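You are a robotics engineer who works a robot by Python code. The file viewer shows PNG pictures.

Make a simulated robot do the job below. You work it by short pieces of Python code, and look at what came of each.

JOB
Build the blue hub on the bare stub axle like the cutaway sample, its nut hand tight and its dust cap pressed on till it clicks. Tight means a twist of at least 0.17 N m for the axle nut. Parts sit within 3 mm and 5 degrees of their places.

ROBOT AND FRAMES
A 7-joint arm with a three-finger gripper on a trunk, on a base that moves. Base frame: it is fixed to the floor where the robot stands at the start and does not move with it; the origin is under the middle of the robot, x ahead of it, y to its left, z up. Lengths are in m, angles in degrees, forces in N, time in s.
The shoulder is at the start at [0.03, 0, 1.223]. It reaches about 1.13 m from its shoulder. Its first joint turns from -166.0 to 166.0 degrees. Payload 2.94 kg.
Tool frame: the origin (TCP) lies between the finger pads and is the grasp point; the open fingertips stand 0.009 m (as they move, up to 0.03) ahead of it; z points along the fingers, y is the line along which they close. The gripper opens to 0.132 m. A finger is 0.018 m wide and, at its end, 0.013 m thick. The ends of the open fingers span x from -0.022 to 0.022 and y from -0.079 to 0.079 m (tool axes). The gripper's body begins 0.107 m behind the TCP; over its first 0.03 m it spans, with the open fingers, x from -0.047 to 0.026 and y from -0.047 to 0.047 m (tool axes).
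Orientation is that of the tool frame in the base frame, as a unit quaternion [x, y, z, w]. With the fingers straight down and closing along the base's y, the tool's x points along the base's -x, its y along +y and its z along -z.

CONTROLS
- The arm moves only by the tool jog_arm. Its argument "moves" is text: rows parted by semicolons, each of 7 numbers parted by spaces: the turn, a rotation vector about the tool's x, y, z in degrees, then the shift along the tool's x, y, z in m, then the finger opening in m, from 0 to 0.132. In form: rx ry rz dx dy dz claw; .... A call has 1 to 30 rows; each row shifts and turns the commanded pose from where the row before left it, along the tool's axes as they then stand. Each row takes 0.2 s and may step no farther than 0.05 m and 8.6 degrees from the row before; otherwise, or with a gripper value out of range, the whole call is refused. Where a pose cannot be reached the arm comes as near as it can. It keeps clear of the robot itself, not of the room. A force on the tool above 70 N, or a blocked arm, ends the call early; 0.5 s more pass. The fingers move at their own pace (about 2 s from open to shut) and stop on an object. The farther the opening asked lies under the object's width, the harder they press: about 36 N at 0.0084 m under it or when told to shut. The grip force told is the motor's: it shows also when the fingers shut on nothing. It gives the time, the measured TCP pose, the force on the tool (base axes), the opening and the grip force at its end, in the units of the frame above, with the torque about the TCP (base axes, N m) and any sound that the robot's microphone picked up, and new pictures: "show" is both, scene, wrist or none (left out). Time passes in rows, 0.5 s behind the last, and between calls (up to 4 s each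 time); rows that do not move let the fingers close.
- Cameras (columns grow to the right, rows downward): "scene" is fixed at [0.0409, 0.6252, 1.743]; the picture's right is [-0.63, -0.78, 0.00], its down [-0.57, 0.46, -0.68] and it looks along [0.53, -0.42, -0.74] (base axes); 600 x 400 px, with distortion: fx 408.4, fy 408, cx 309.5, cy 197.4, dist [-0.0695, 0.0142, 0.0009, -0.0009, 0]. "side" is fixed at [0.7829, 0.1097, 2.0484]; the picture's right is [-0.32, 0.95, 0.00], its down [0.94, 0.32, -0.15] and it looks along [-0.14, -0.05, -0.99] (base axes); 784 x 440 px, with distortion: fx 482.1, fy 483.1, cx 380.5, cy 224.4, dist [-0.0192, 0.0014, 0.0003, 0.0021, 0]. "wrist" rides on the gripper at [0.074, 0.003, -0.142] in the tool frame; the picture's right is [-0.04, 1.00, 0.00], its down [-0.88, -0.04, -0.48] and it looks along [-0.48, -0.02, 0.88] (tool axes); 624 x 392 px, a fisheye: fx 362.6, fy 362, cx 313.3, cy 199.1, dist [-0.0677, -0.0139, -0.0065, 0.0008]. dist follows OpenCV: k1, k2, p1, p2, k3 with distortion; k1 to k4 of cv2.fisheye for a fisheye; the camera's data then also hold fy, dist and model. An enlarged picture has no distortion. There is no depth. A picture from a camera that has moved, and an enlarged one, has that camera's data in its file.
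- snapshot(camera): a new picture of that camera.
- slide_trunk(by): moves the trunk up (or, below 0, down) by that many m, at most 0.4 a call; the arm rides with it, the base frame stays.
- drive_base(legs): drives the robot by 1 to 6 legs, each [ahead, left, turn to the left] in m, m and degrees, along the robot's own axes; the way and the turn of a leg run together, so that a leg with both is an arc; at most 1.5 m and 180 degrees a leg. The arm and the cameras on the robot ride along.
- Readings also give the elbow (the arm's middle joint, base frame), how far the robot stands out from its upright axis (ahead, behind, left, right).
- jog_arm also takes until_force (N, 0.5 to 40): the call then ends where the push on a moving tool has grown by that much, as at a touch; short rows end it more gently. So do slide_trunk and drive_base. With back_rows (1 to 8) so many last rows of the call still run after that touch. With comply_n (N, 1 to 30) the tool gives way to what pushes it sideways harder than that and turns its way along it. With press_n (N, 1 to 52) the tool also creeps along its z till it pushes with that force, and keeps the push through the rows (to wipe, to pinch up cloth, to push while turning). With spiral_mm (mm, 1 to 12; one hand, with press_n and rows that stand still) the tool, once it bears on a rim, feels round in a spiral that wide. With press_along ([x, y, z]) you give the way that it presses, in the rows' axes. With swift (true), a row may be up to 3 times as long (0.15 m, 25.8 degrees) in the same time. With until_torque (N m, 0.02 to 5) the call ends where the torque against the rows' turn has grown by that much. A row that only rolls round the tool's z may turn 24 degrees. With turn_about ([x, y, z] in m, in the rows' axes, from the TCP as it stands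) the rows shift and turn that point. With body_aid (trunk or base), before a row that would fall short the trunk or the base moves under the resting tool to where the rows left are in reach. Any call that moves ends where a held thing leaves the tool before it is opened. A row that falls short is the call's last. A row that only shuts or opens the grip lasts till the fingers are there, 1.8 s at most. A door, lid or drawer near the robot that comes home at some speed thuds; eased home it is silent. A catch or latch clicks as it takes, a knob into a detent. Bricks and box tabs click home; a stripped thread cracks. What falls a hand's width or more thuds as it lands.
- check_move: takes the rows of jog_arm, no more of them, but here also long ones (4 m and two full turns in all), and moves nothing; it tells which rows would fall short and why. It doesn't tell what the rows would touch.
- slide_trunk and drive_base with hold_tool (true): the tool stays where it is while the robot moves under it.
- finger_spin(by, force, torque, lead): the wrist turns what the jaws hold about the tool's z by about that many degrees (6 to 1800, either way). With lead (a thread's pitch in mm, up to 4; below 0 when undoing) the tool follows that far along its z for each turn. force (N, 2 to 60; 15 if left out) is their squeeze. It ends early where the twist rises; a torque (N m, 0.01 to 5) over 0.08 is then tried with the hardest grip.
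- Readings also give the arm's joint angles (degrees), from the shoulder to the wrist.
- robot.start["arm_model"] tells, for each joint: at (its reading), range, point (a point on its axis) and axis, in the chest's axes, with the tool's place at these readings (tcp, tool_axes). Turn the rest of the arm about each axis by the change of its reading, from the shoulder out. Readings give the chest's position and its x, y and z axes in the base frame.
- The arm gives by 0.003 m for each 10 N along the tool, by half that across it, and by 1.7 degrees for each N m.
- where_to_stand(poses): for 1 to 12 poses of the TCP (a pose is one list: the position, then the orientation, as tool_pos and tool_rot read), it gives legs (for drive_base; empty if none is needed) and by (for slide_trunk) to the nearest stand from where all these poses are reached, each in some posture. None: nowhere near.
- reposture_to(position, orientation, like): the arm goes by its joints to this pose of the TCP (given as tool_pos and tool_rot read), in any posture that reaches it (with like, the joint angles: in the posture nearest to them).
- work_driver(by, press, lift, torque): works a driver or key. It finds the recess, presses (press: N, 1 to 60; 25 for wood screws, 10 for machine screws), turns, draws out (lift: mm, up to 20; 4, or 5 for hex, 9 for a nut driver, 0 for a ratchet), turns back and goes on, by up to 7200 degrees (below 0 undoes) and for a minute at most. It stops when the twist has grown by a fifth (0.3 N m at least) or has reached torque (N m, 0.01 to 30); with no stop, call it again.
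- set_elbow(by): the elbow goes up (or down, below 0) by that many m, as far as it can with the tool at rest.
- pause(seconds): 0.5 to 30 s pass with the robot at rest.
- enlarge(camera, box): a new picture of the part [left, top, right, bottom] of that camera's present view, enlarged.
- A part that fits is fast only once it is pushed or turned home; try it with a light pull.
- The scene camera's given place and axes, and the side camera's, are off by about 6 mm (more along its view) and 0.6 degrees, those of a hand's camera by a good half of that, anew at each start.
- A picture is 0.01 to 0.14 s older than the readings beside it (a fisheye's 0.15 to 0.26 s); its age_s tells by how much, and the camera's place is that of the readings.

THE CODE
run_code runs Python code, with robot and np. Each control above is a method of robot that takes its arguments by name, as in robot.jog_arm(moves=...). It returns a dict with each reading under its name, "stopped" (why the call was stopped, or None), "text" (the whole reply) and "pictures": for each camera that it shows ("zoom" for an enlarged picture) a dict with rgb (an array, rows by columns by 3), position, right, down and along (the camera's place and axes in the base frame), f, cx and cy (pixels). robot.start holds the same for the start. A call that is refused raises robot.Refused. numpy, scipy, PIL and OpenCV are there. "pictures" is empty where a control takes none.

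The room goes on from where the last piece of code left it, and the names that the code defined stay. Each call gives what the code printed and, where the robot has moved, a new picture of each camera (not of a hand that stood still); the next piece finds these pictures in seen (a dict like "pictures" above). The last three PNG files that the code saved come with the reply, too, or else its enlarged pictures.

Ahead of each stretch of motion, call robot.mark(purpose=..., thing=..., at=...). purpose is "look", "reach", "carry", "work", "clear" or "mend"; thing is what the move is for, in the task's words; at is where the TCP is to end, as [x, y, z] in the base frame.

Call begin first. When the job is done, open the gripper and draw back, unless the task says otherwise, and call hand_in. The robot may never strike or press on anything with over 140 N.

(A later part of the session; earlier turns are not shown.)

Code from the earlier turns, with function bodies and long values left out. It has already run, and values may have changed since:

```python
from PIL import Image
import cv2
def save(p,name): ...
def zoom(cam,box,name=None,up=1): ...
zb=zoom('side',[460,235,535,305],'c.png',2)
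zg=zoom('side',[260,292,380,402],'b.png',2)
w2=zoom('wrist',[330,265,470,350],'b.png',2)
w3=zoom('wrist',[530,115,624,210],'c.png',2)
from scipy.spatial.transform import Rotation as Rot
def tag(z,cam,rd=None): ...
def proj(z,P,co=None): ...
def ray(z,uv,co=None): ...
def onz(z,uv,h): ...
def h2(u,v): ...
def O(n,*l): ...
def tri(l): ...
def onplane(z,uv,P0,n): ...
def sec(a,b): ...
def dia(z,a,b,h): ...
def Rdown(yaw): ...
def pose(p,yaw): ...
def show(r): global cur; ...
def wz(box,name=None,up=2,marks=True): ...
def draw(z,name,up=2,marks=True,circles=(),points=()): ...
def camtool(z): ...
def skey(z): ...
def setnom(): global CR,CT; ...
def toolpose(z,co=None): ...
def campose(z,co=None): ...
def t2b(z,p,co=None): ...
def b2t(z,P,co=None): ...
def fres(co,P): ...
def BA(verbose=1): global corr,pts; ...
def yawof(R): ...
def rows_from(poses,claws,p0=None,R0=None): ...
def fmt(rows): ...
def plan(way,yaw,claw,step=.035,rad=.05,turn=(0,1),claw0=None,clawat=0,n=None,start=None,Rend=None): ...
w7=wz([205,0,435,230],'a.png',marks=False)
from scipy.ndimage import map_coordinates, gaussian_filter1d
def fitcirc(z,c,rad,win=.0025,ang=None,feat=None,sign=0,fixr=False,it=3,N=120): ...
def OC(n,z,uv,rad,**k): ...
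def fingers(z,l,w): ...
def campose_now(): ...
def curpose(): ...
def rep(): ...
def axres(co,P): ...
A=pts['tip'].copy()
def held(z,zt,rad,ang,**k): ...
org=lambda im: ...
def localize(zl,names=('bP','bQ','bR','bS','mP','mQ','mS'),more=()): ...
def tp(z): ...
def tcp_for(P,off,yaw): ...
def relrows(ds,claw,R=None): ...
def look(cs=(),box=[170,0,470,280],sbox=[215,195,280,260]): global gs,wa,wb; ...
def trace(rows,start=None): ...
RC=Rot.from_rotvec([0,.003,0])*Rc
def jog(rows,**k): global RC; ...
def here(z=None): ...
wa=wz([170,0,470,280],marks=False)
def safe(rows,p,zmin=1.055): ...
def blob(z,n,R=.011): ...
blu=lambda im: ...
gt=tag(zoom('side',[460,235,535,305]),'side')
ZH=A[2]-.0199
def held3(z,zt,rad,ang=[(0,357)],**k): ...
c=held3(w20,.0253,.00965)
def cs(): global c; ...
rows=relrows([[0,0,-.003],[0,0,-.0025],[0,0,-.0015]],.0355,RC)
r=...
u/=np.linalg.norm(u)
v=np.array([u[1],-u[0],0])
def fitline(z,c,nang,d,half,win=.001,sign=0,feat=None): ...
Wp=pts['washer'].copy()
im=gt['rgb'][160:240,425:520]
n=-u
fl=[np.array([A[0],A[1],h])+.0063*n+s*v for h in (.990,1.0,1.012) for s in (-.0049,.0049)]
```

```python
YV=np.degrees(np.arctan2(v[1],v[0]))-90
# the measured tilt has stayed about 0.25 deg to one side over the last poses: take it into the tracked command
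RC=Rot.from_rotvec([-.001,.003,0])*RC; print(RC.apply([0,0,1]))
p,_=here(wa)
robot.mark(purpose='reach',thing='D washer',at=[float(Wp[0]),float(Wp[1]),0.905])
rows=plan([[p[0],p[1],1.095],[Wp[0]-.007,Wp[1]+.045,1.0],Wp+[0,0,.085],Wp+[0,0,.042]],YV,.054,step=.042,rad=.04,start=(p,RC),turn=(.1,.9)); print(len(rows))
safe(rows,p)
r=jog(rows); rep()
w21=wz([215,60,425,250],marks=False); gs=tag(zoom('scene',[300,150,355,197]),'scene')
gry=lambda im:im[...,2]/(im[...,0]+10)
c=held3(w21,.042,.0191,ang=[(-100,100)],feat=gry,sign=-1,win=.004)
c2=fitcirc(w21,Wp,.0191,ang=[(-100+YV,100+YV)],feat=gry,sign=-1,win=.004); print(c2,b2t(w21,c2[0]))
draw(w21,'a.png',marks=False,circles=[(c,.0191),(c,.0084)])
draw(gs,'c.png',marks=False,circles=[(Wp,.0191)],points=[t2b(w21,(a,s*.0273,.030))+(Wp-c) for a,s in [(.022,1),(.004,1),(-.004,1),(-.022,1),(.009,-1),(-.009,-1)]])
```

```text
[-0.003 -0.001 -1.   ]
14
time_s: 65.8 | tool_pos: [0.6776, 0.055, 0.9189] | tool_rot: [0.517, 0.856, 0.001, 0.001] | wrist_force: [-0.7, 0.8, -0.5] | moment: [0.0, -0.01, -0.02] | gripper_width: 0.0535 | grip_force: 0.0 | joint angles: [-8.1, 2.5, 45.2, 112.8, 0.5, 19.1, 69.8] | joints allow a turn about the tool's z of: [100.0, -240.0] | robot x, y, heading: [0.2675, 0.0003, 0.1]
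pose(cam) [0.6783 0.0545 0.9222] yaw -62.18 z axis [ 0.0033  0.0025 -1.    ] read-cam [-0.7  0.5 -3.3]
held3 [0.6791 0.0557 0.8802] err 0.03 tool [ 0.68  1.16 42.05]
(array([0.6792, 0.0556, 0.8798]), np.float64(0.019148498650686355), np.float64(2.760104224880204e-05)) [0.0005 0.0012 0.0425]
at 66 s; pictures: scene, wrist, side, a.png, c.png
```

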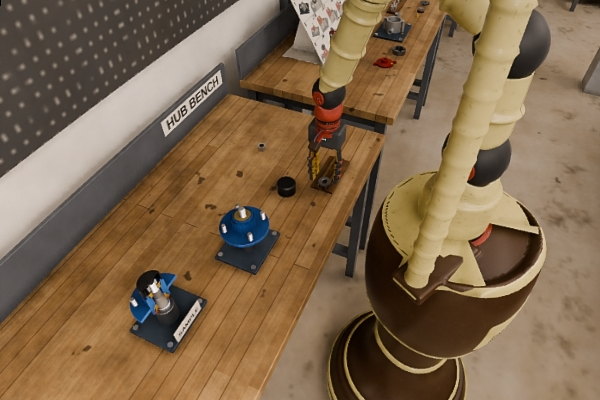

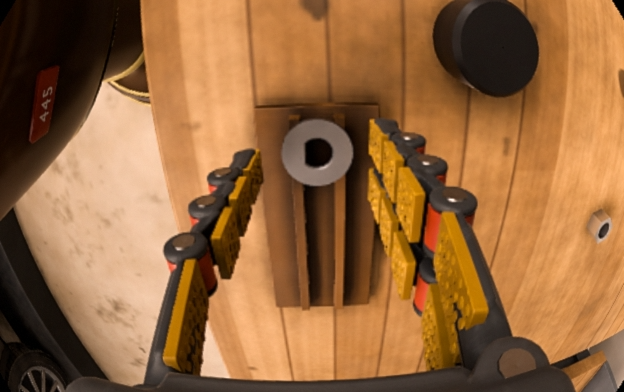

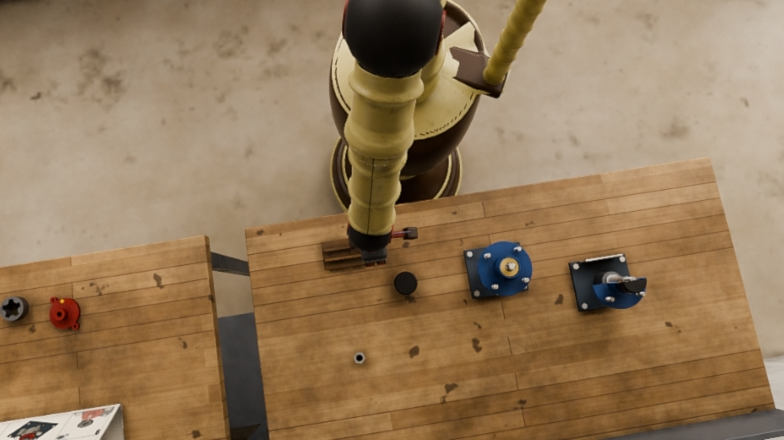

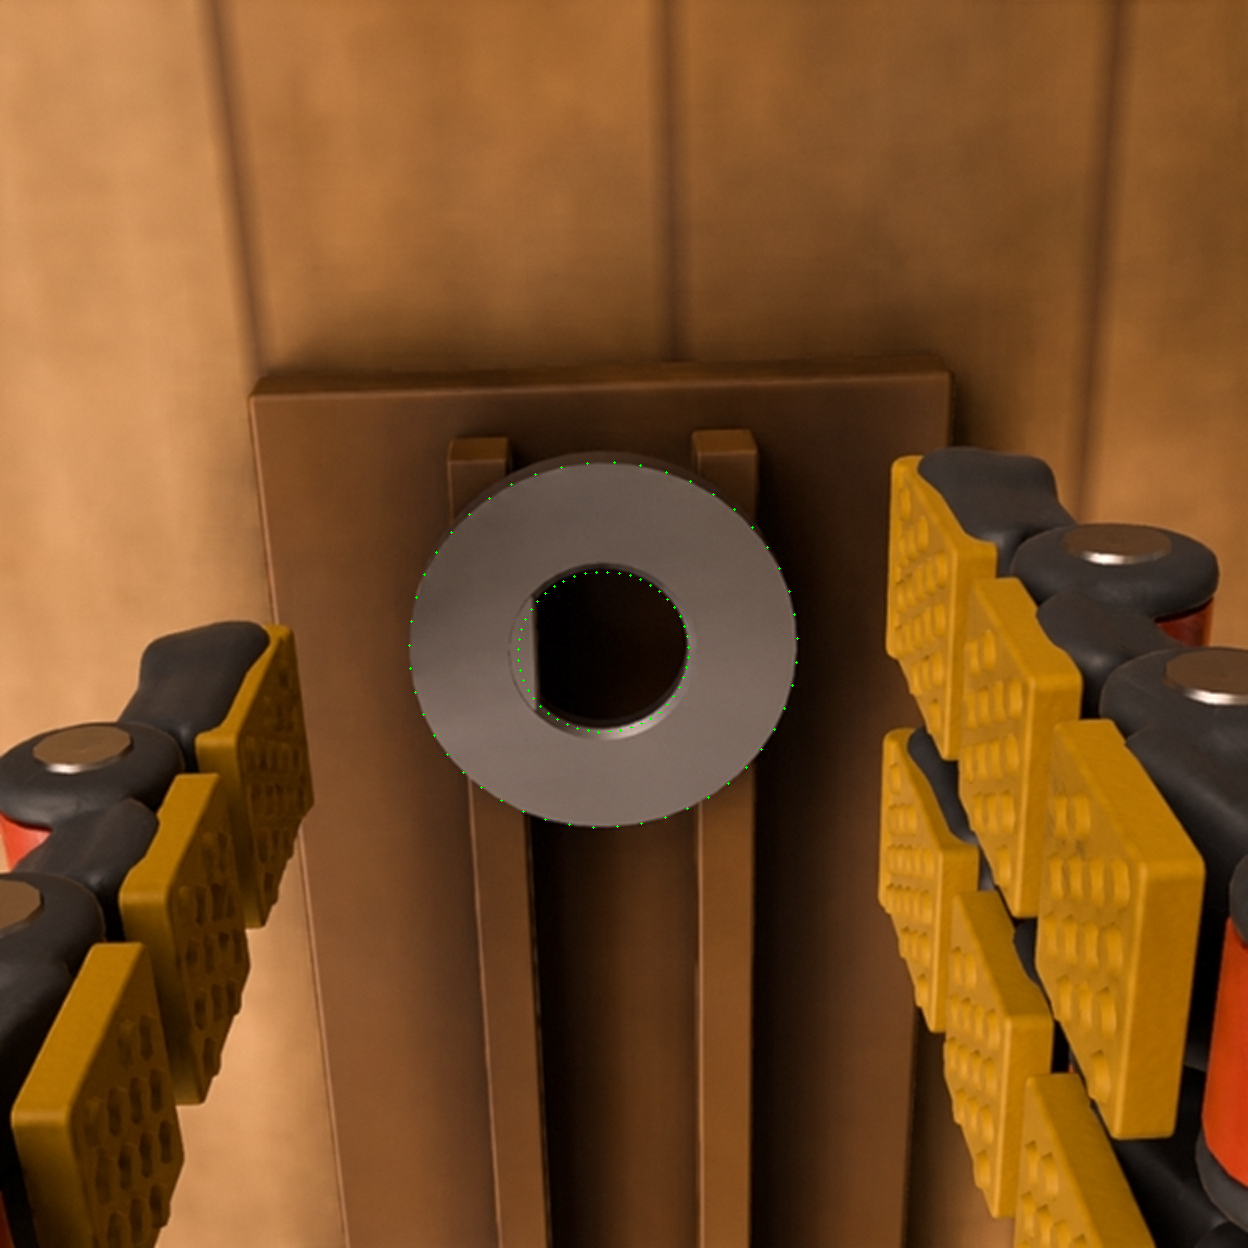

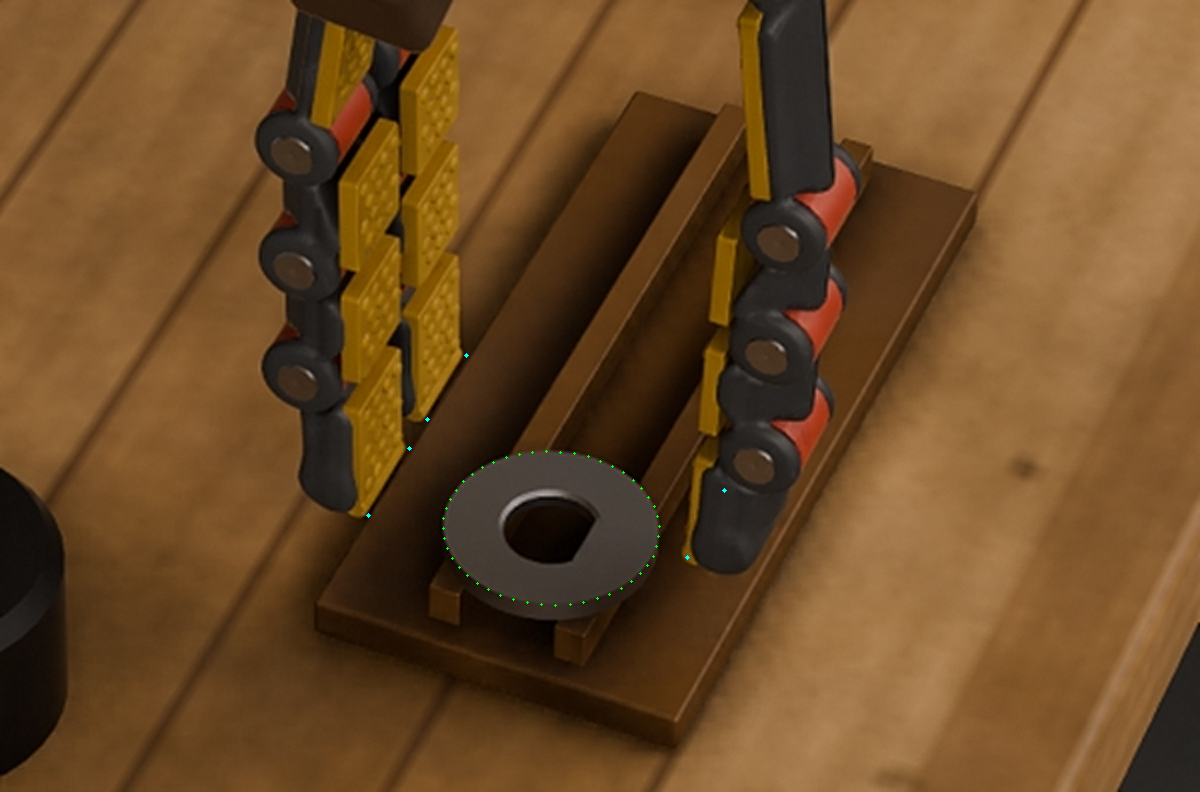

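```python
rows=[[0,0,0,0,.0005,.010,.054],[0,0,0,0,.0002,.007,.054]]+[[0,0,0,0,0,0,.033]]*2
r=jog(rows); rep()
w22=wz([245,100,385,220],marks=False); gs=tag(zoom('scene',[300,150,355,197]),'scene')
c=held3(w22,.025,.0191,ang=[(-80,80),(100,115),(245,260)],feat=gry,sign=-1,win=.002)
yw=yawof(tp(w22)[1]); fl=fitline(w22,c-[0,0,.0007],yw+270,.0067,.004,sign=1); print(fl,fl[0]-yw)
draw(w22,'a.png',marks=False,circles=[(c,.0191),(c,.0092)]);draw(gs,'c.png',marks=False,circles=[(Wp,.0191)])
```

```text
time_s: 67.6 | tool_pos: [0.6774, 0.0558, 0.9035] | tool_rot: [0.517, 0.856, 0.0, 0.001] | wrist_force: [0.1, -0.4, 1.2] | mean force: [-0.31, -0.11, -0.53] | moment: [0.03, 0.02, 0.01] | gripper_width: 0.0375 | grip_force: 13.4 | joint angles: [-8.2, 4.5, 46.4, 111.6, 0.3, 17.3, 70.0] | joints allow a turn about the tool's z of: [100.0, -240.0] | robot x, y, heading: [0.2675, 0.0003, 0.1]
pose(cam) [0.6772 0.057  0.9041] yaw -62.24 z axis [-0.0006  0.0005 -1.    ] read-cam [ 0.2 -1.2 -0.6]
held3 [0.6773 0.0579 0.8792] err 0.03 tool [ 0.79  0.46 24.92]
(np.float64(205.45197386903942), np.float64(6.788000000000004), np.float64(0.0658767951311549)) 267.6895887597908
at 68 s; pictures: scene, wrist, side, a.png, c.png
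```

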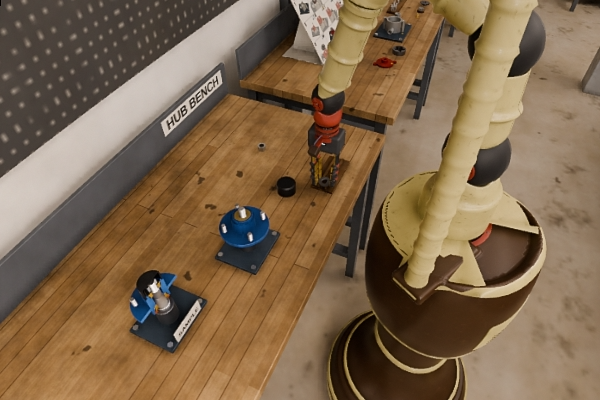

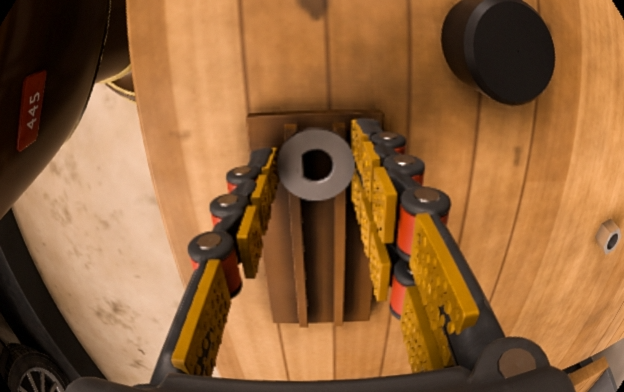

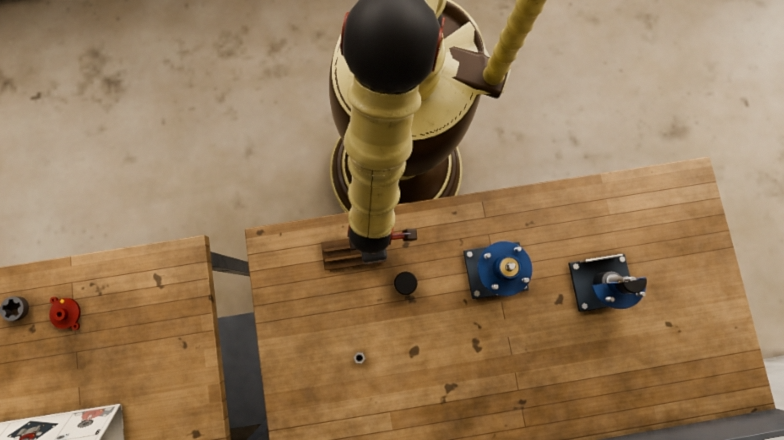

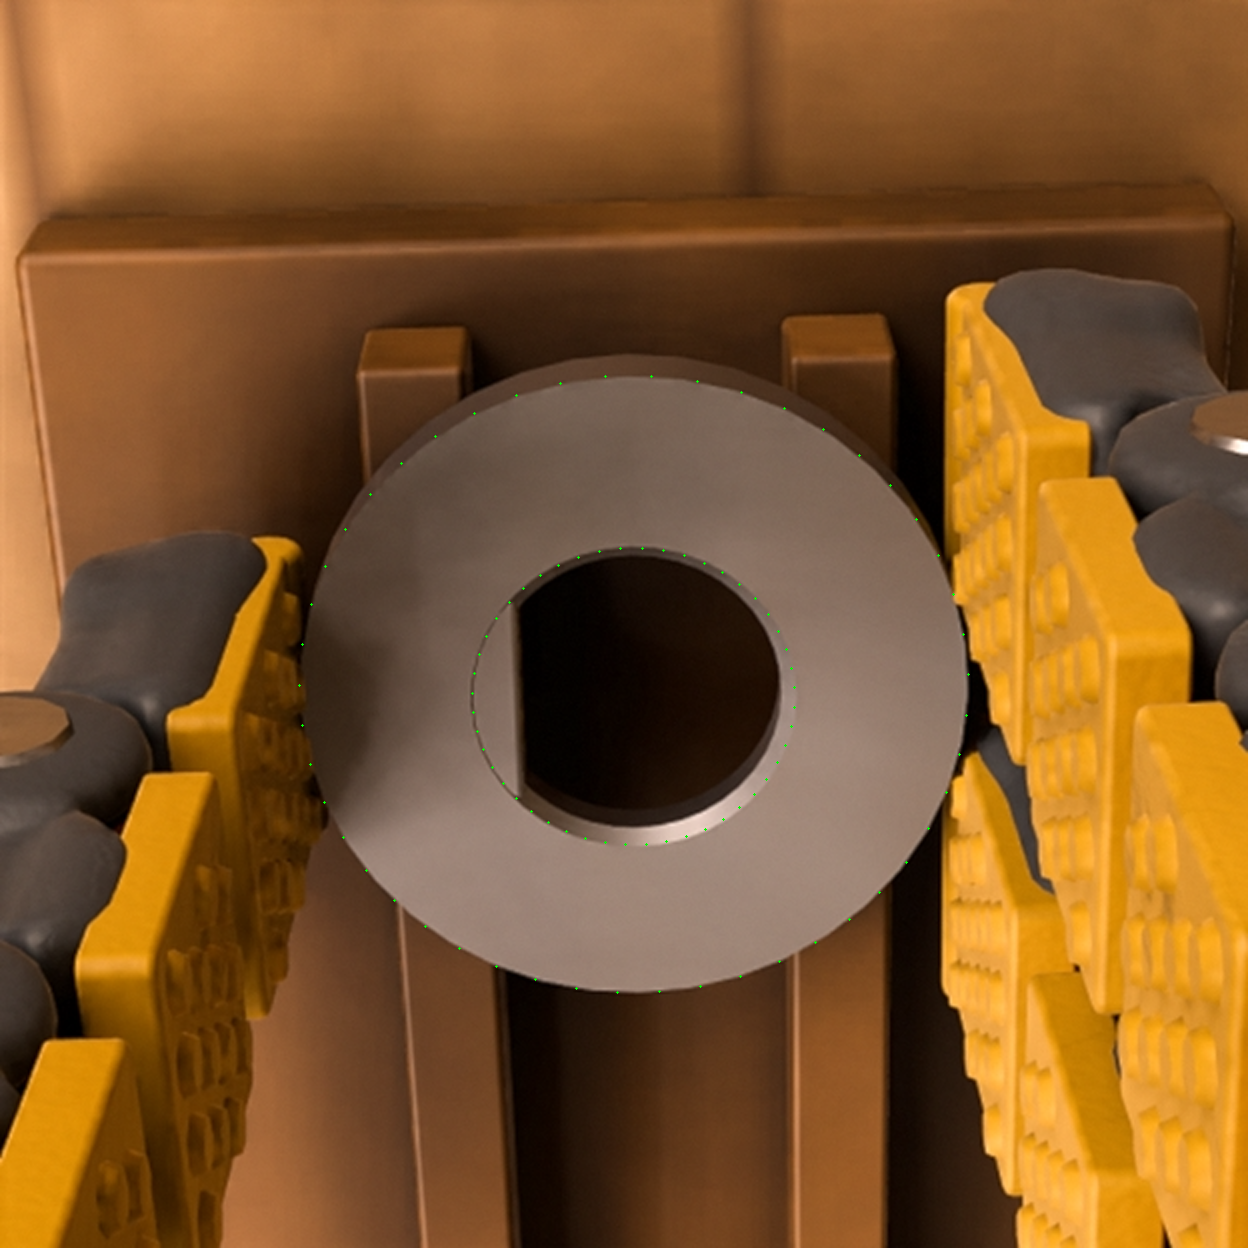

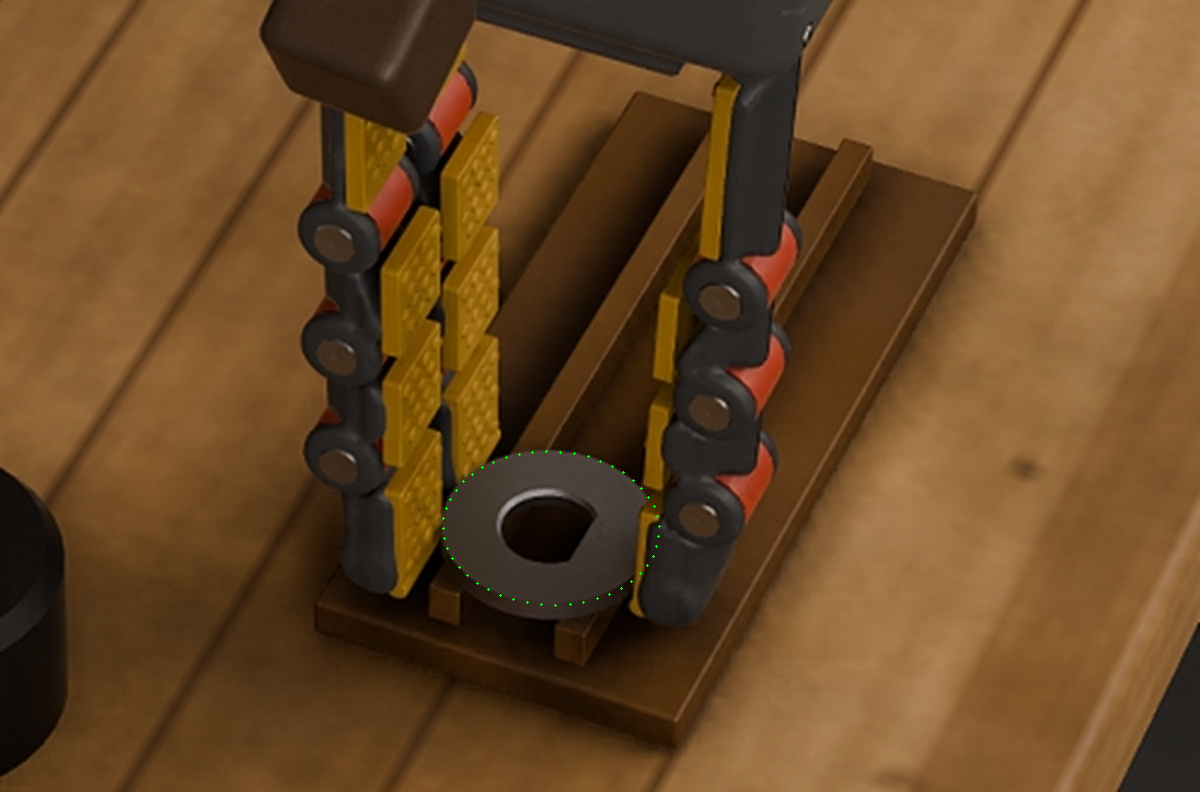

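```python
lg=lambda im:np.log(im.sum(2)+30)
fl=fitline(w22,c-[0,0,.001],yw+270,.0065,.004,sign=1,feat=lg); print(fl,fl[0]-yw)
YW=297.9-np.clip(fl[0]-yw,268.5,270.5); print(YW)
off=np.array([.0008,.00046,.0284])
T=tcp_for(A+[0,0,.005],off,YW)
robot.mark(purpose='carry',thing='D washer',at=[float(T[0]),float(T[1]),1.025])
p,_=here()
rows=plan([[p[0],p[1],.99],[T[0]+.01,T[1]-.075,1.085],[T[0],T[1],1.085],T],YW,.033,step=.042,start=(p,RC),turn=(.08,.9)); print(len(rows))
r=jog(rows); rep()
def cs():
    global c
    c=t2b(wa,(.0008,.00046,.0249)); print(c)
    return [(c,.0092),(c,.0191),(A,.006),([A[0],A[1],ZH],.021)]
look(cs,box=[200,0,440,230],sbox=[215,180,280,245]); print(A)
w23=wz([245,100,385,220],marks=False); draw(w23,'b.png',marks=False,circles=cs())
```

```text
(np.float64(206.6650847388623), np.float64(6.385333333333335), np.float64(0.030526435230194215)) 268.9026996296137
28.997300370386256
18
time_s: 71.7 | tool_pos: [0.6292, 0.3554, 1.046] | tool_rot: [-0.248, 0.969, -0.001, 0.0] | wrist_force: [-1.3, -0.6, -1.8] | moment: [-0.01, -0.02, -0.01] | gripper_width: 0.0375 | grip_force: 13.8 | joint angles: [-46.8, 3.6, 32.7, 102.5, -0.1, 40.8, 18.0] | joints allow a turn about the tool's z of: [150.0, -190.0] | robot x, y, heading: [0.2675, 0.0003, 0.1]
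pose(cam) [0.63   0.3563 1.0474] yaw 28.80 z axis [-0.0001 -0.0022 -1.    ] read-cam [-0.8 -0.9 -1.4]
loc ['bP', 'bQ', 'bQ', 'mP'] [-0.2  0.  -0.2  0.1  0.5  0.3  0.6 -0.1] corr [0.31 0.34 0.67] [ 0.05 -0.01  0.03] pose [0.6303 0.3566 1.0481] yaw 28.83 [-0.     -0.0013 -1.    ]
[0.6294 0.3566 1.0232]
[0.6294 0.3563 1.0143]
[0.6294 0.3566 1.0232]
at 72 s; pictures: scene, wrist, side, a.png, c.png, b.png
```

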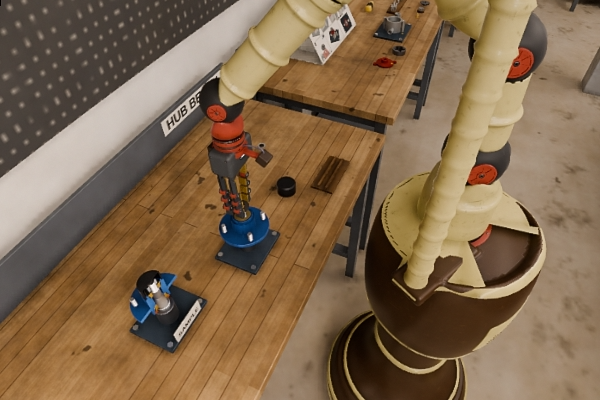

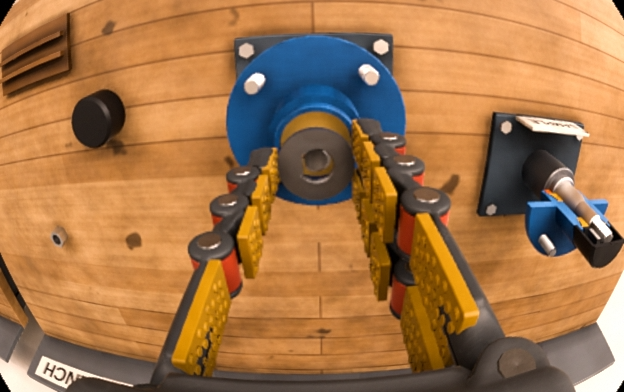

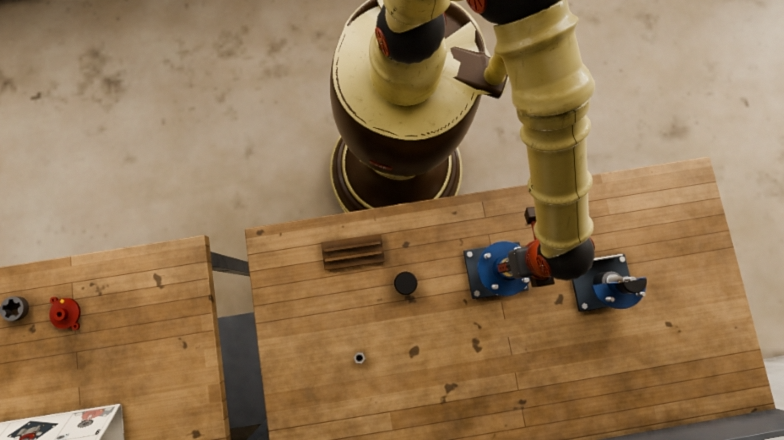

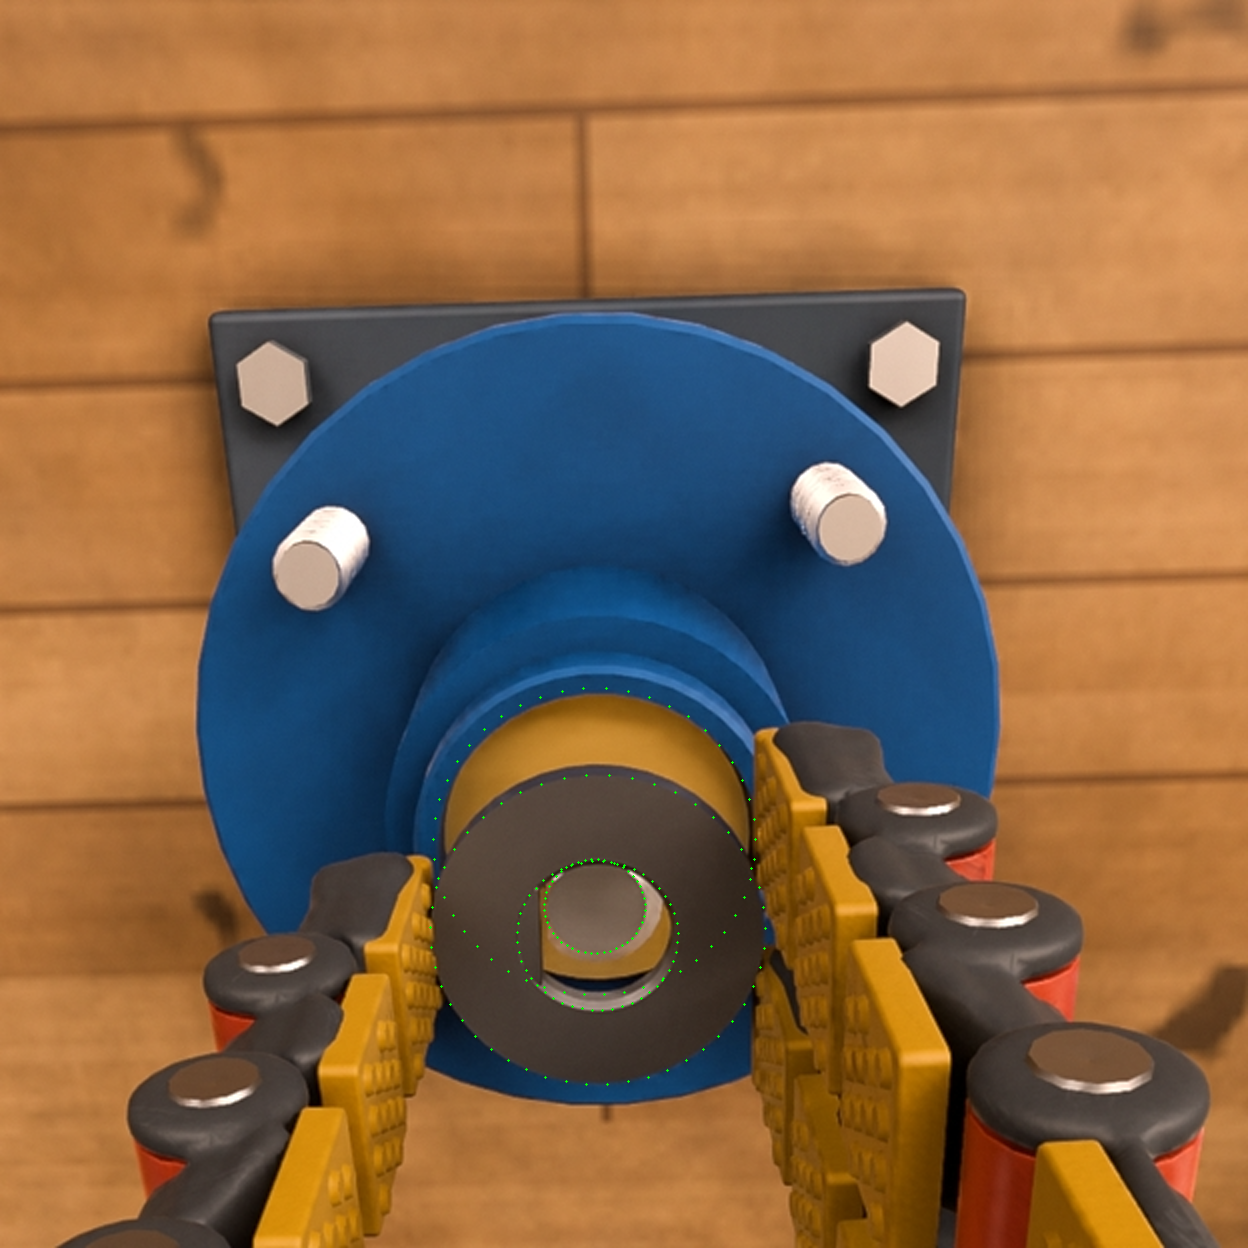

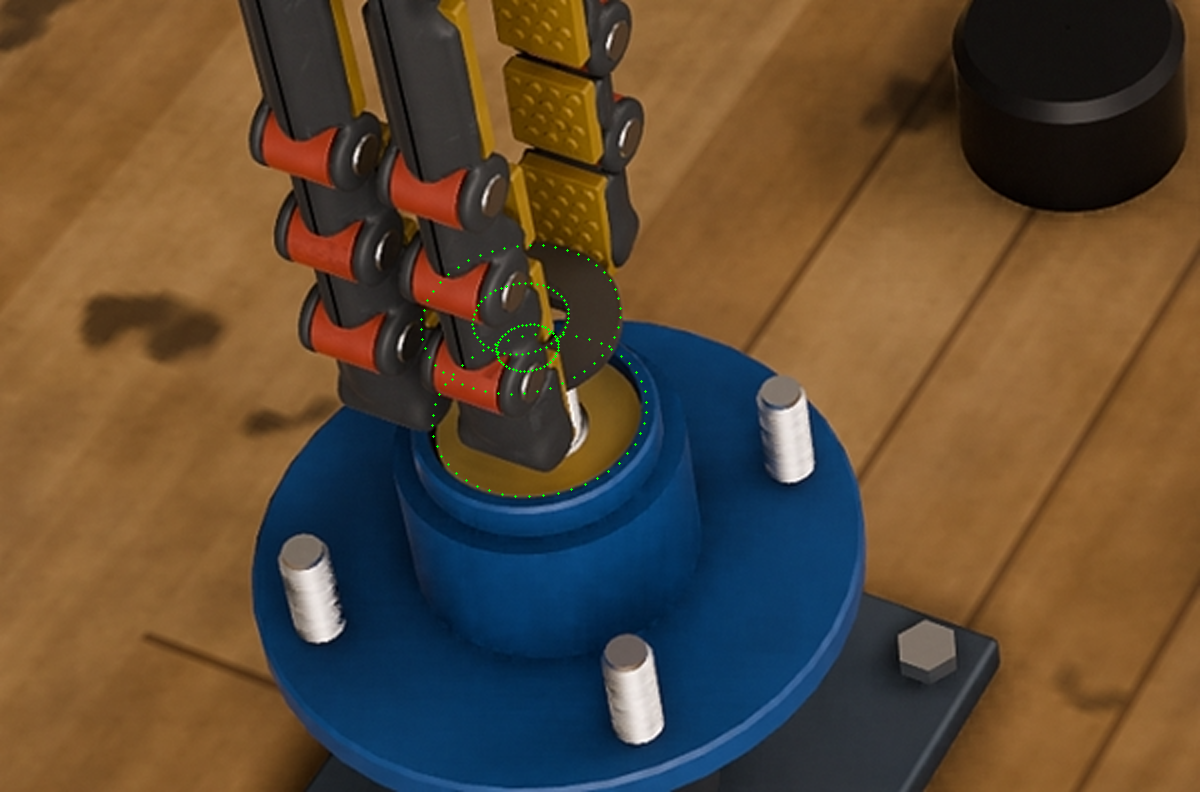

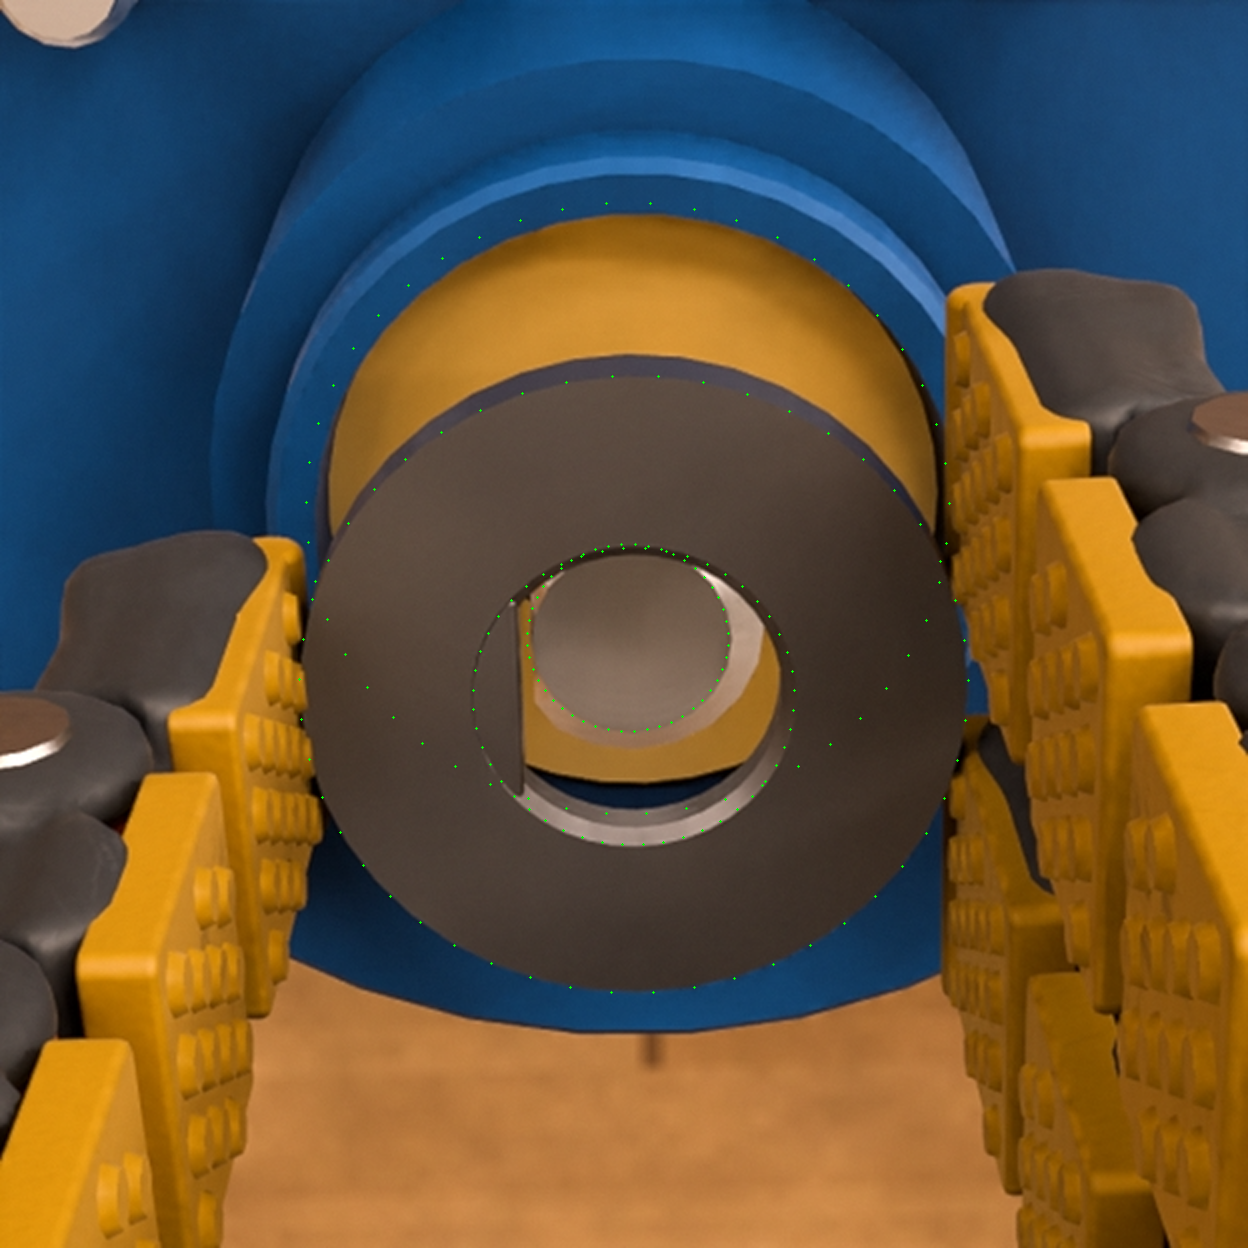

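```python
rows=[[0,0,0,0,-.00035,.002,.033]]+[[0,0,0,0,0,.0025,.033]]*3+[[0,0,0,0,0,.004,.033]]*3+[[0,0,0,0,0,.0012,.033]]
r=jog(rows,until_force=3.5); rep()
if not r['stopped']:
    robot.mark(purpose='clear',thing='D washer',at=[float(a) for a in r['tool_pos']])
    r=jog([[0,0,0,0,0,0,.046]])
look([(A,.006),([A[0],A[1],ZH],.021),([A[0],A[1],ZH-.0002],.0092),([A[0],A[1],ZH-.0002],.0191)],box=[200,0,440,230],sbox=[215,180,280,245])
```

```text
time_s: 73.5 | tool_pos: [0.6303, 0.3564, 1.024] | tool_rot: [-0.248, 0.969, -0.001, 0.0] | wrist_force: [0.2, -0.6, 0.4] | moment: [-0.04, 0.0, -0.01] | gripper_width: 0.0375 | grip_force: 13.8 | joint angles: [-46.8, 5.2, 34.0, 102.2, -0.1, 38.4, 18.0] | joints allow a turn about the tool's z of: [150.0, -190.0] | robot x, y, heading: [0.2675, 0.0003, 0.1]
pose(cam) [0.6312 0.3569 1.0254] yaw 28.70 z axis [-0.0003 -0.0011 -1.    ] read-cam [-0.9 -0.5 -1.4]
time_s: 74.3 | tool_pos: [0.6307, 0.3571, 1.0253] | tool_rot: [-0.248, 0.969, -0.002, 0.0] | wrist_force: [0.1, -0.2, 0.7] | mean force: [-0.02, -0.09, -0.33] | moment: [0.02, 0.0, -0.02] | gripper_width: 0.0457 | grip_force: 0.1 | joint angles: [-46.9, 5.3, 34.0, 102.1, 0.0, 38.5, 18.0] | joints allow a turn about the tool's z of: [150.0, -190.0] | robot x, y, heading: [0.2675, 0.0003, 0.1]
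loc ['bP', 'bQ', 'bQ', 'mP'] [ 0.1 -0.1 -0.3  0.1  0.3  0.5  0.5 -0.2] corr [0.33 0.8  0.13] [ 0.08 -0.01 -0.01] pose [0.6306 0.3576 1.0254] yaw 28.82 [-0.0006 -0.0027 -1.    ]
at 74 s; pictures: scene, wrist, side, a.png, c.png
```

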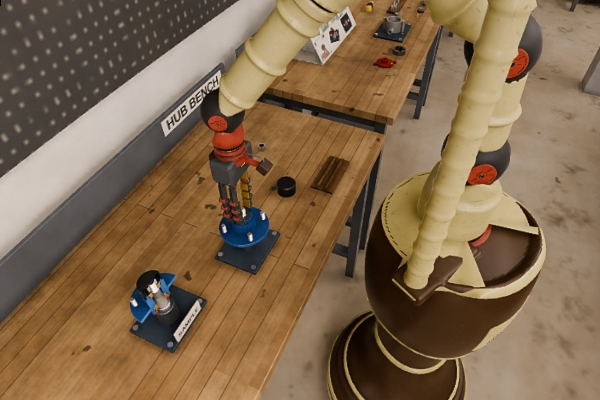

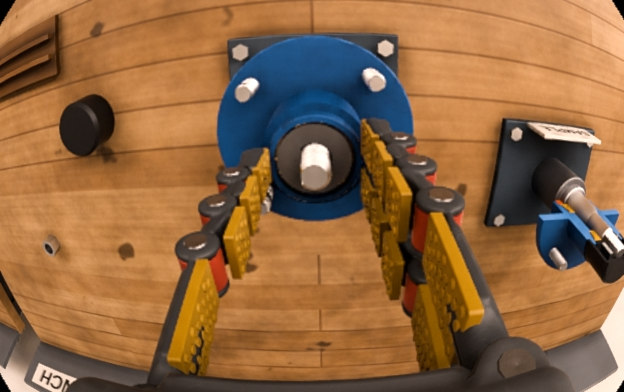

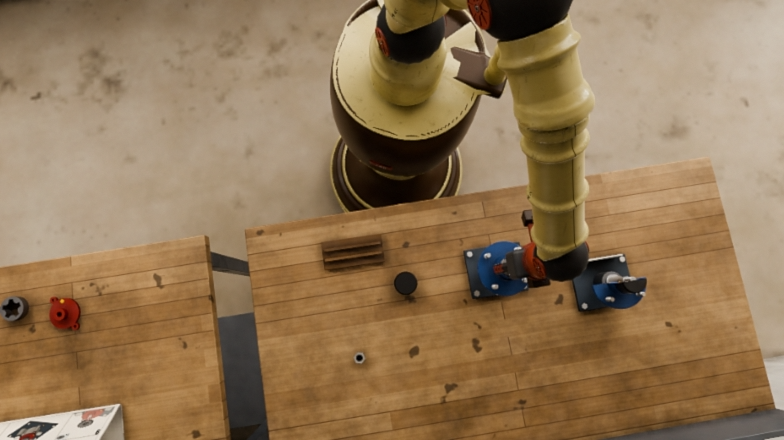

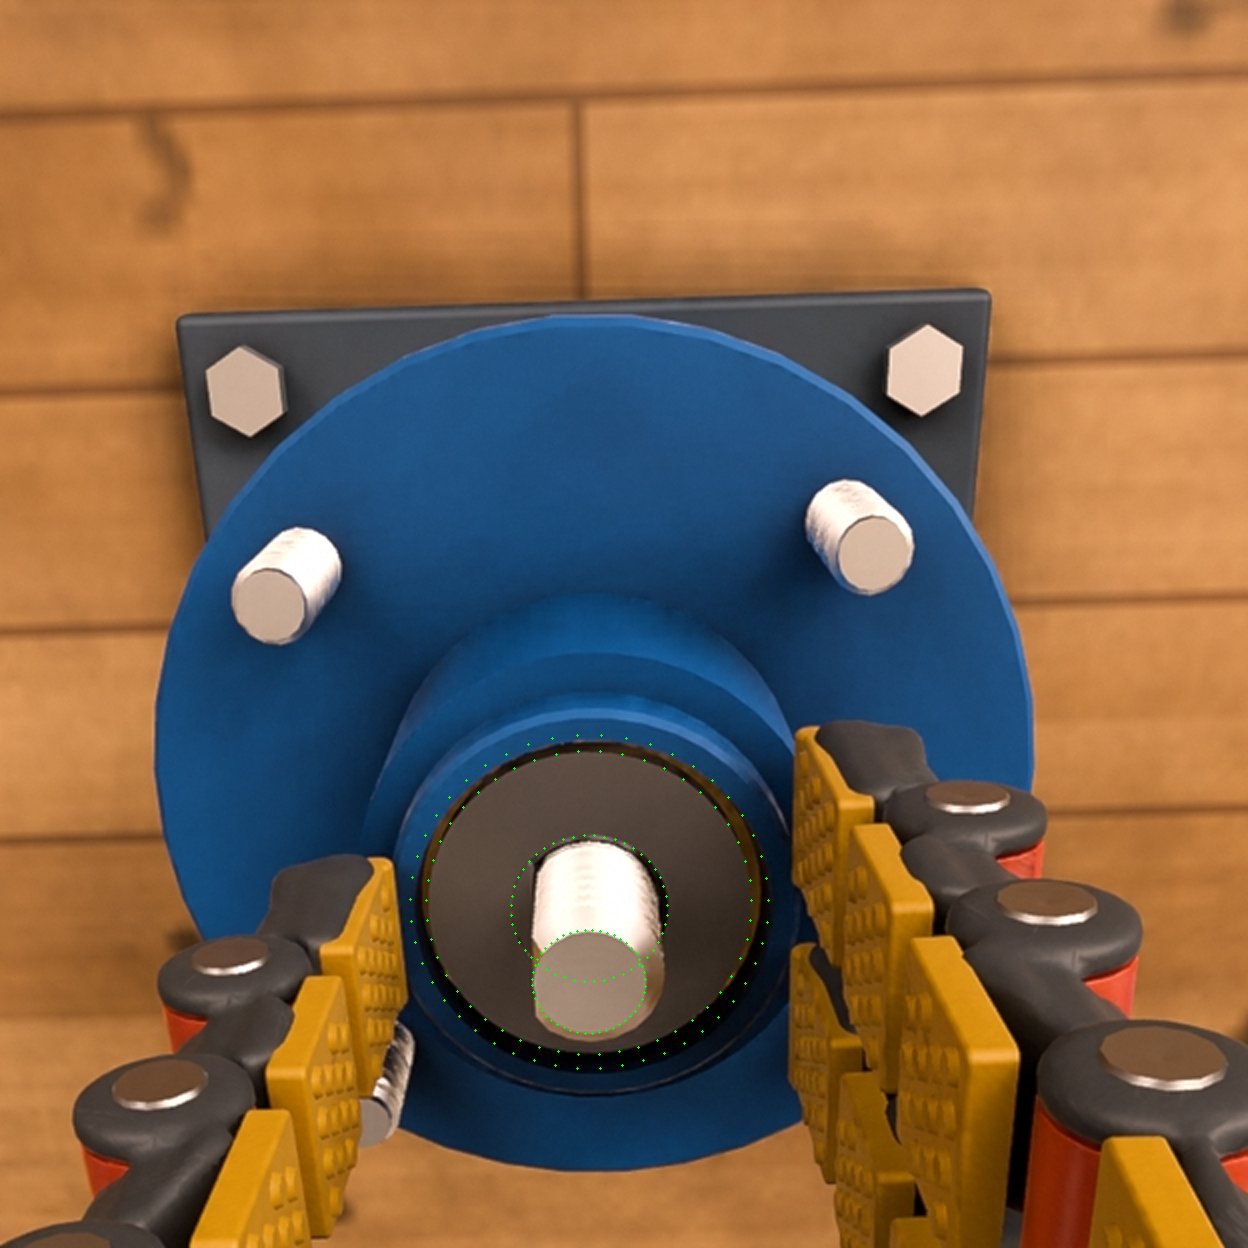

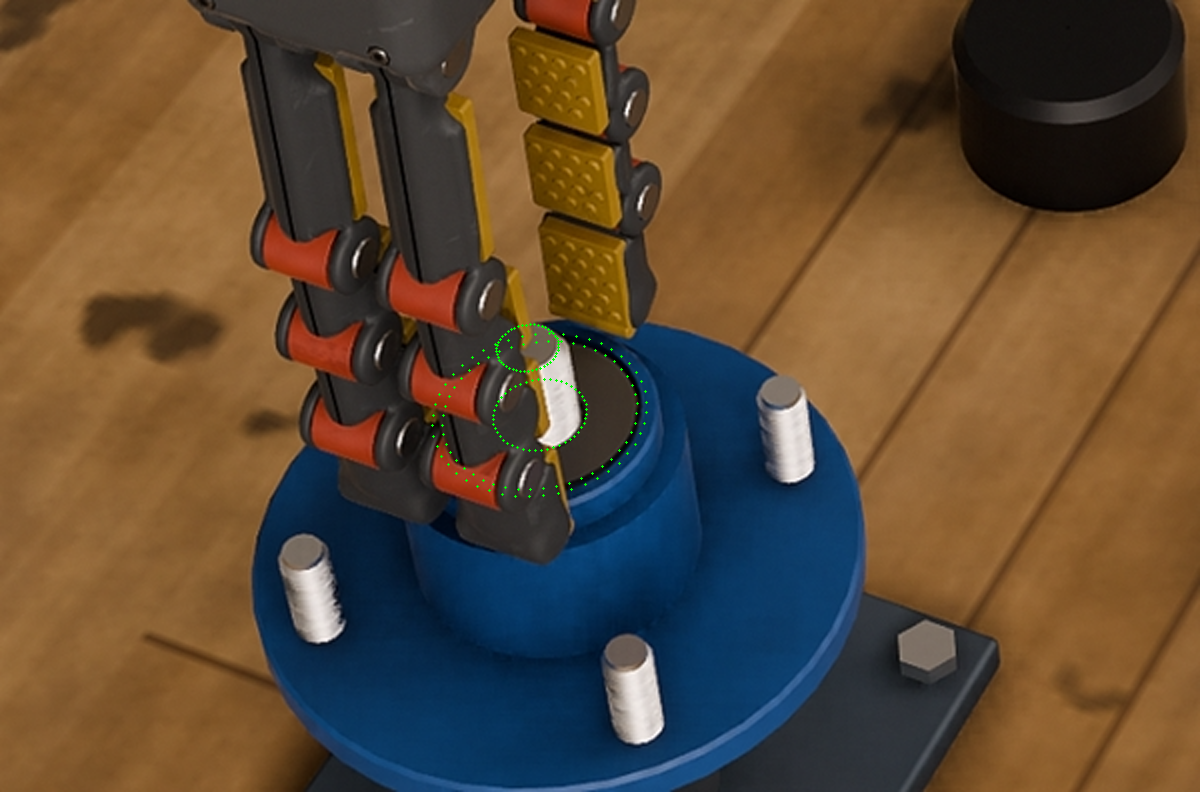

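```python
Np=pts['nut'].copy()
cor=[onz(zg,h2(*a),Np[2]) for a in [(1055,526),(1080,486),(1126,488),(1148,529),(1123,569),(1077,567)]]; m=np.mean(cor,0)
an=[np.degrees(np.arctan2(*(q-m)[[1,0]]))%60 for q in cor]; print(an); YN=float(np.mean(an))
p,_=here(wa)
robot.mark(purpose='reach',thing='axle nut',at=[float(Np[0]),float(Np[1]),0.893])
rows=plan([[p[0],p[1],1.095],[Np[0]-.035,Np[1]+.03,1.0],Np+[0,0,.085],Np+[0,0,.040]],YN,.040,claw0=.046,clawat=.25,step=.045,rad=.04,start=(p,RC),turn=(.1,.9)); print(len(rows))
safe(rows,p)
r=jog(rows); rep()
w24=wz([245,90,385,220],marks=False); gs=tag(zoom('scene',[240,125,290,165]),'scene')
draw(w24,'a.png',marks=False); draw(gs,'c.png',marks=False)
gt=tag(zoom('scene',[215,190,275,245]),'scene'); draw(gt,'b.png',marks=False,circles=[([A[0],A[1],ZH-.0002],.0191)])
for z in (zg,w2,w24): print(fitcirc(z,Np,.0083,win=.003 if z is w24 else .0015,sign=1))
```

```text
[np.float64(47.214732574164756), np.float64(47.35889991491362), np.float64(46.61675222648336), np.float64(47.116219495119594), np.float64(47.312539091581606), np.float64(46.67204507467211)]
15
time_s: 77.7 | tool_pos: [0.9344, 0.1063, 0.914] | tool_rot: [-0.399, 0.917, -0.001, 0.001] | wrist_force: [0.1, 0.5, -0.4] | moment: [-0.03, -0.01, 0.0] | gripper_width: 0.0396 | grip_force: 0.1 | joint angles: [-9.5, 32.9, 30.4, 76.2, 0.1, 40.1, -37.6] | joints allow a turn about the tool's z of: [210.0, -130.0] | robot x, y, heading: [0.2675, 0.0003, 0.1]
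pose(cam) [0.9351 0.1077 0.916 ] yaw 47.00 z axis [ 0.0018 -0.0004 -1.    ] read-cam [-0.7 -1.4 -2. ]
(array([0.9335, 0.1088, 0.8758]), np.float64(0.008190143460242829), np.float64(6.028147214508228e-05))
(array([0.9339, 0.109 , 0.8758]), np.float64(0.008220005384680897), np.float64(4.6175195286598386e-05))
(array([0.9353, 0.1093, 0.8758]), np.float64(0.00829781810716825), np.float64(2.152118693922976e-05))
at 78 s; pictures: scene, wrist, side, a.png, c.png, b.png
```

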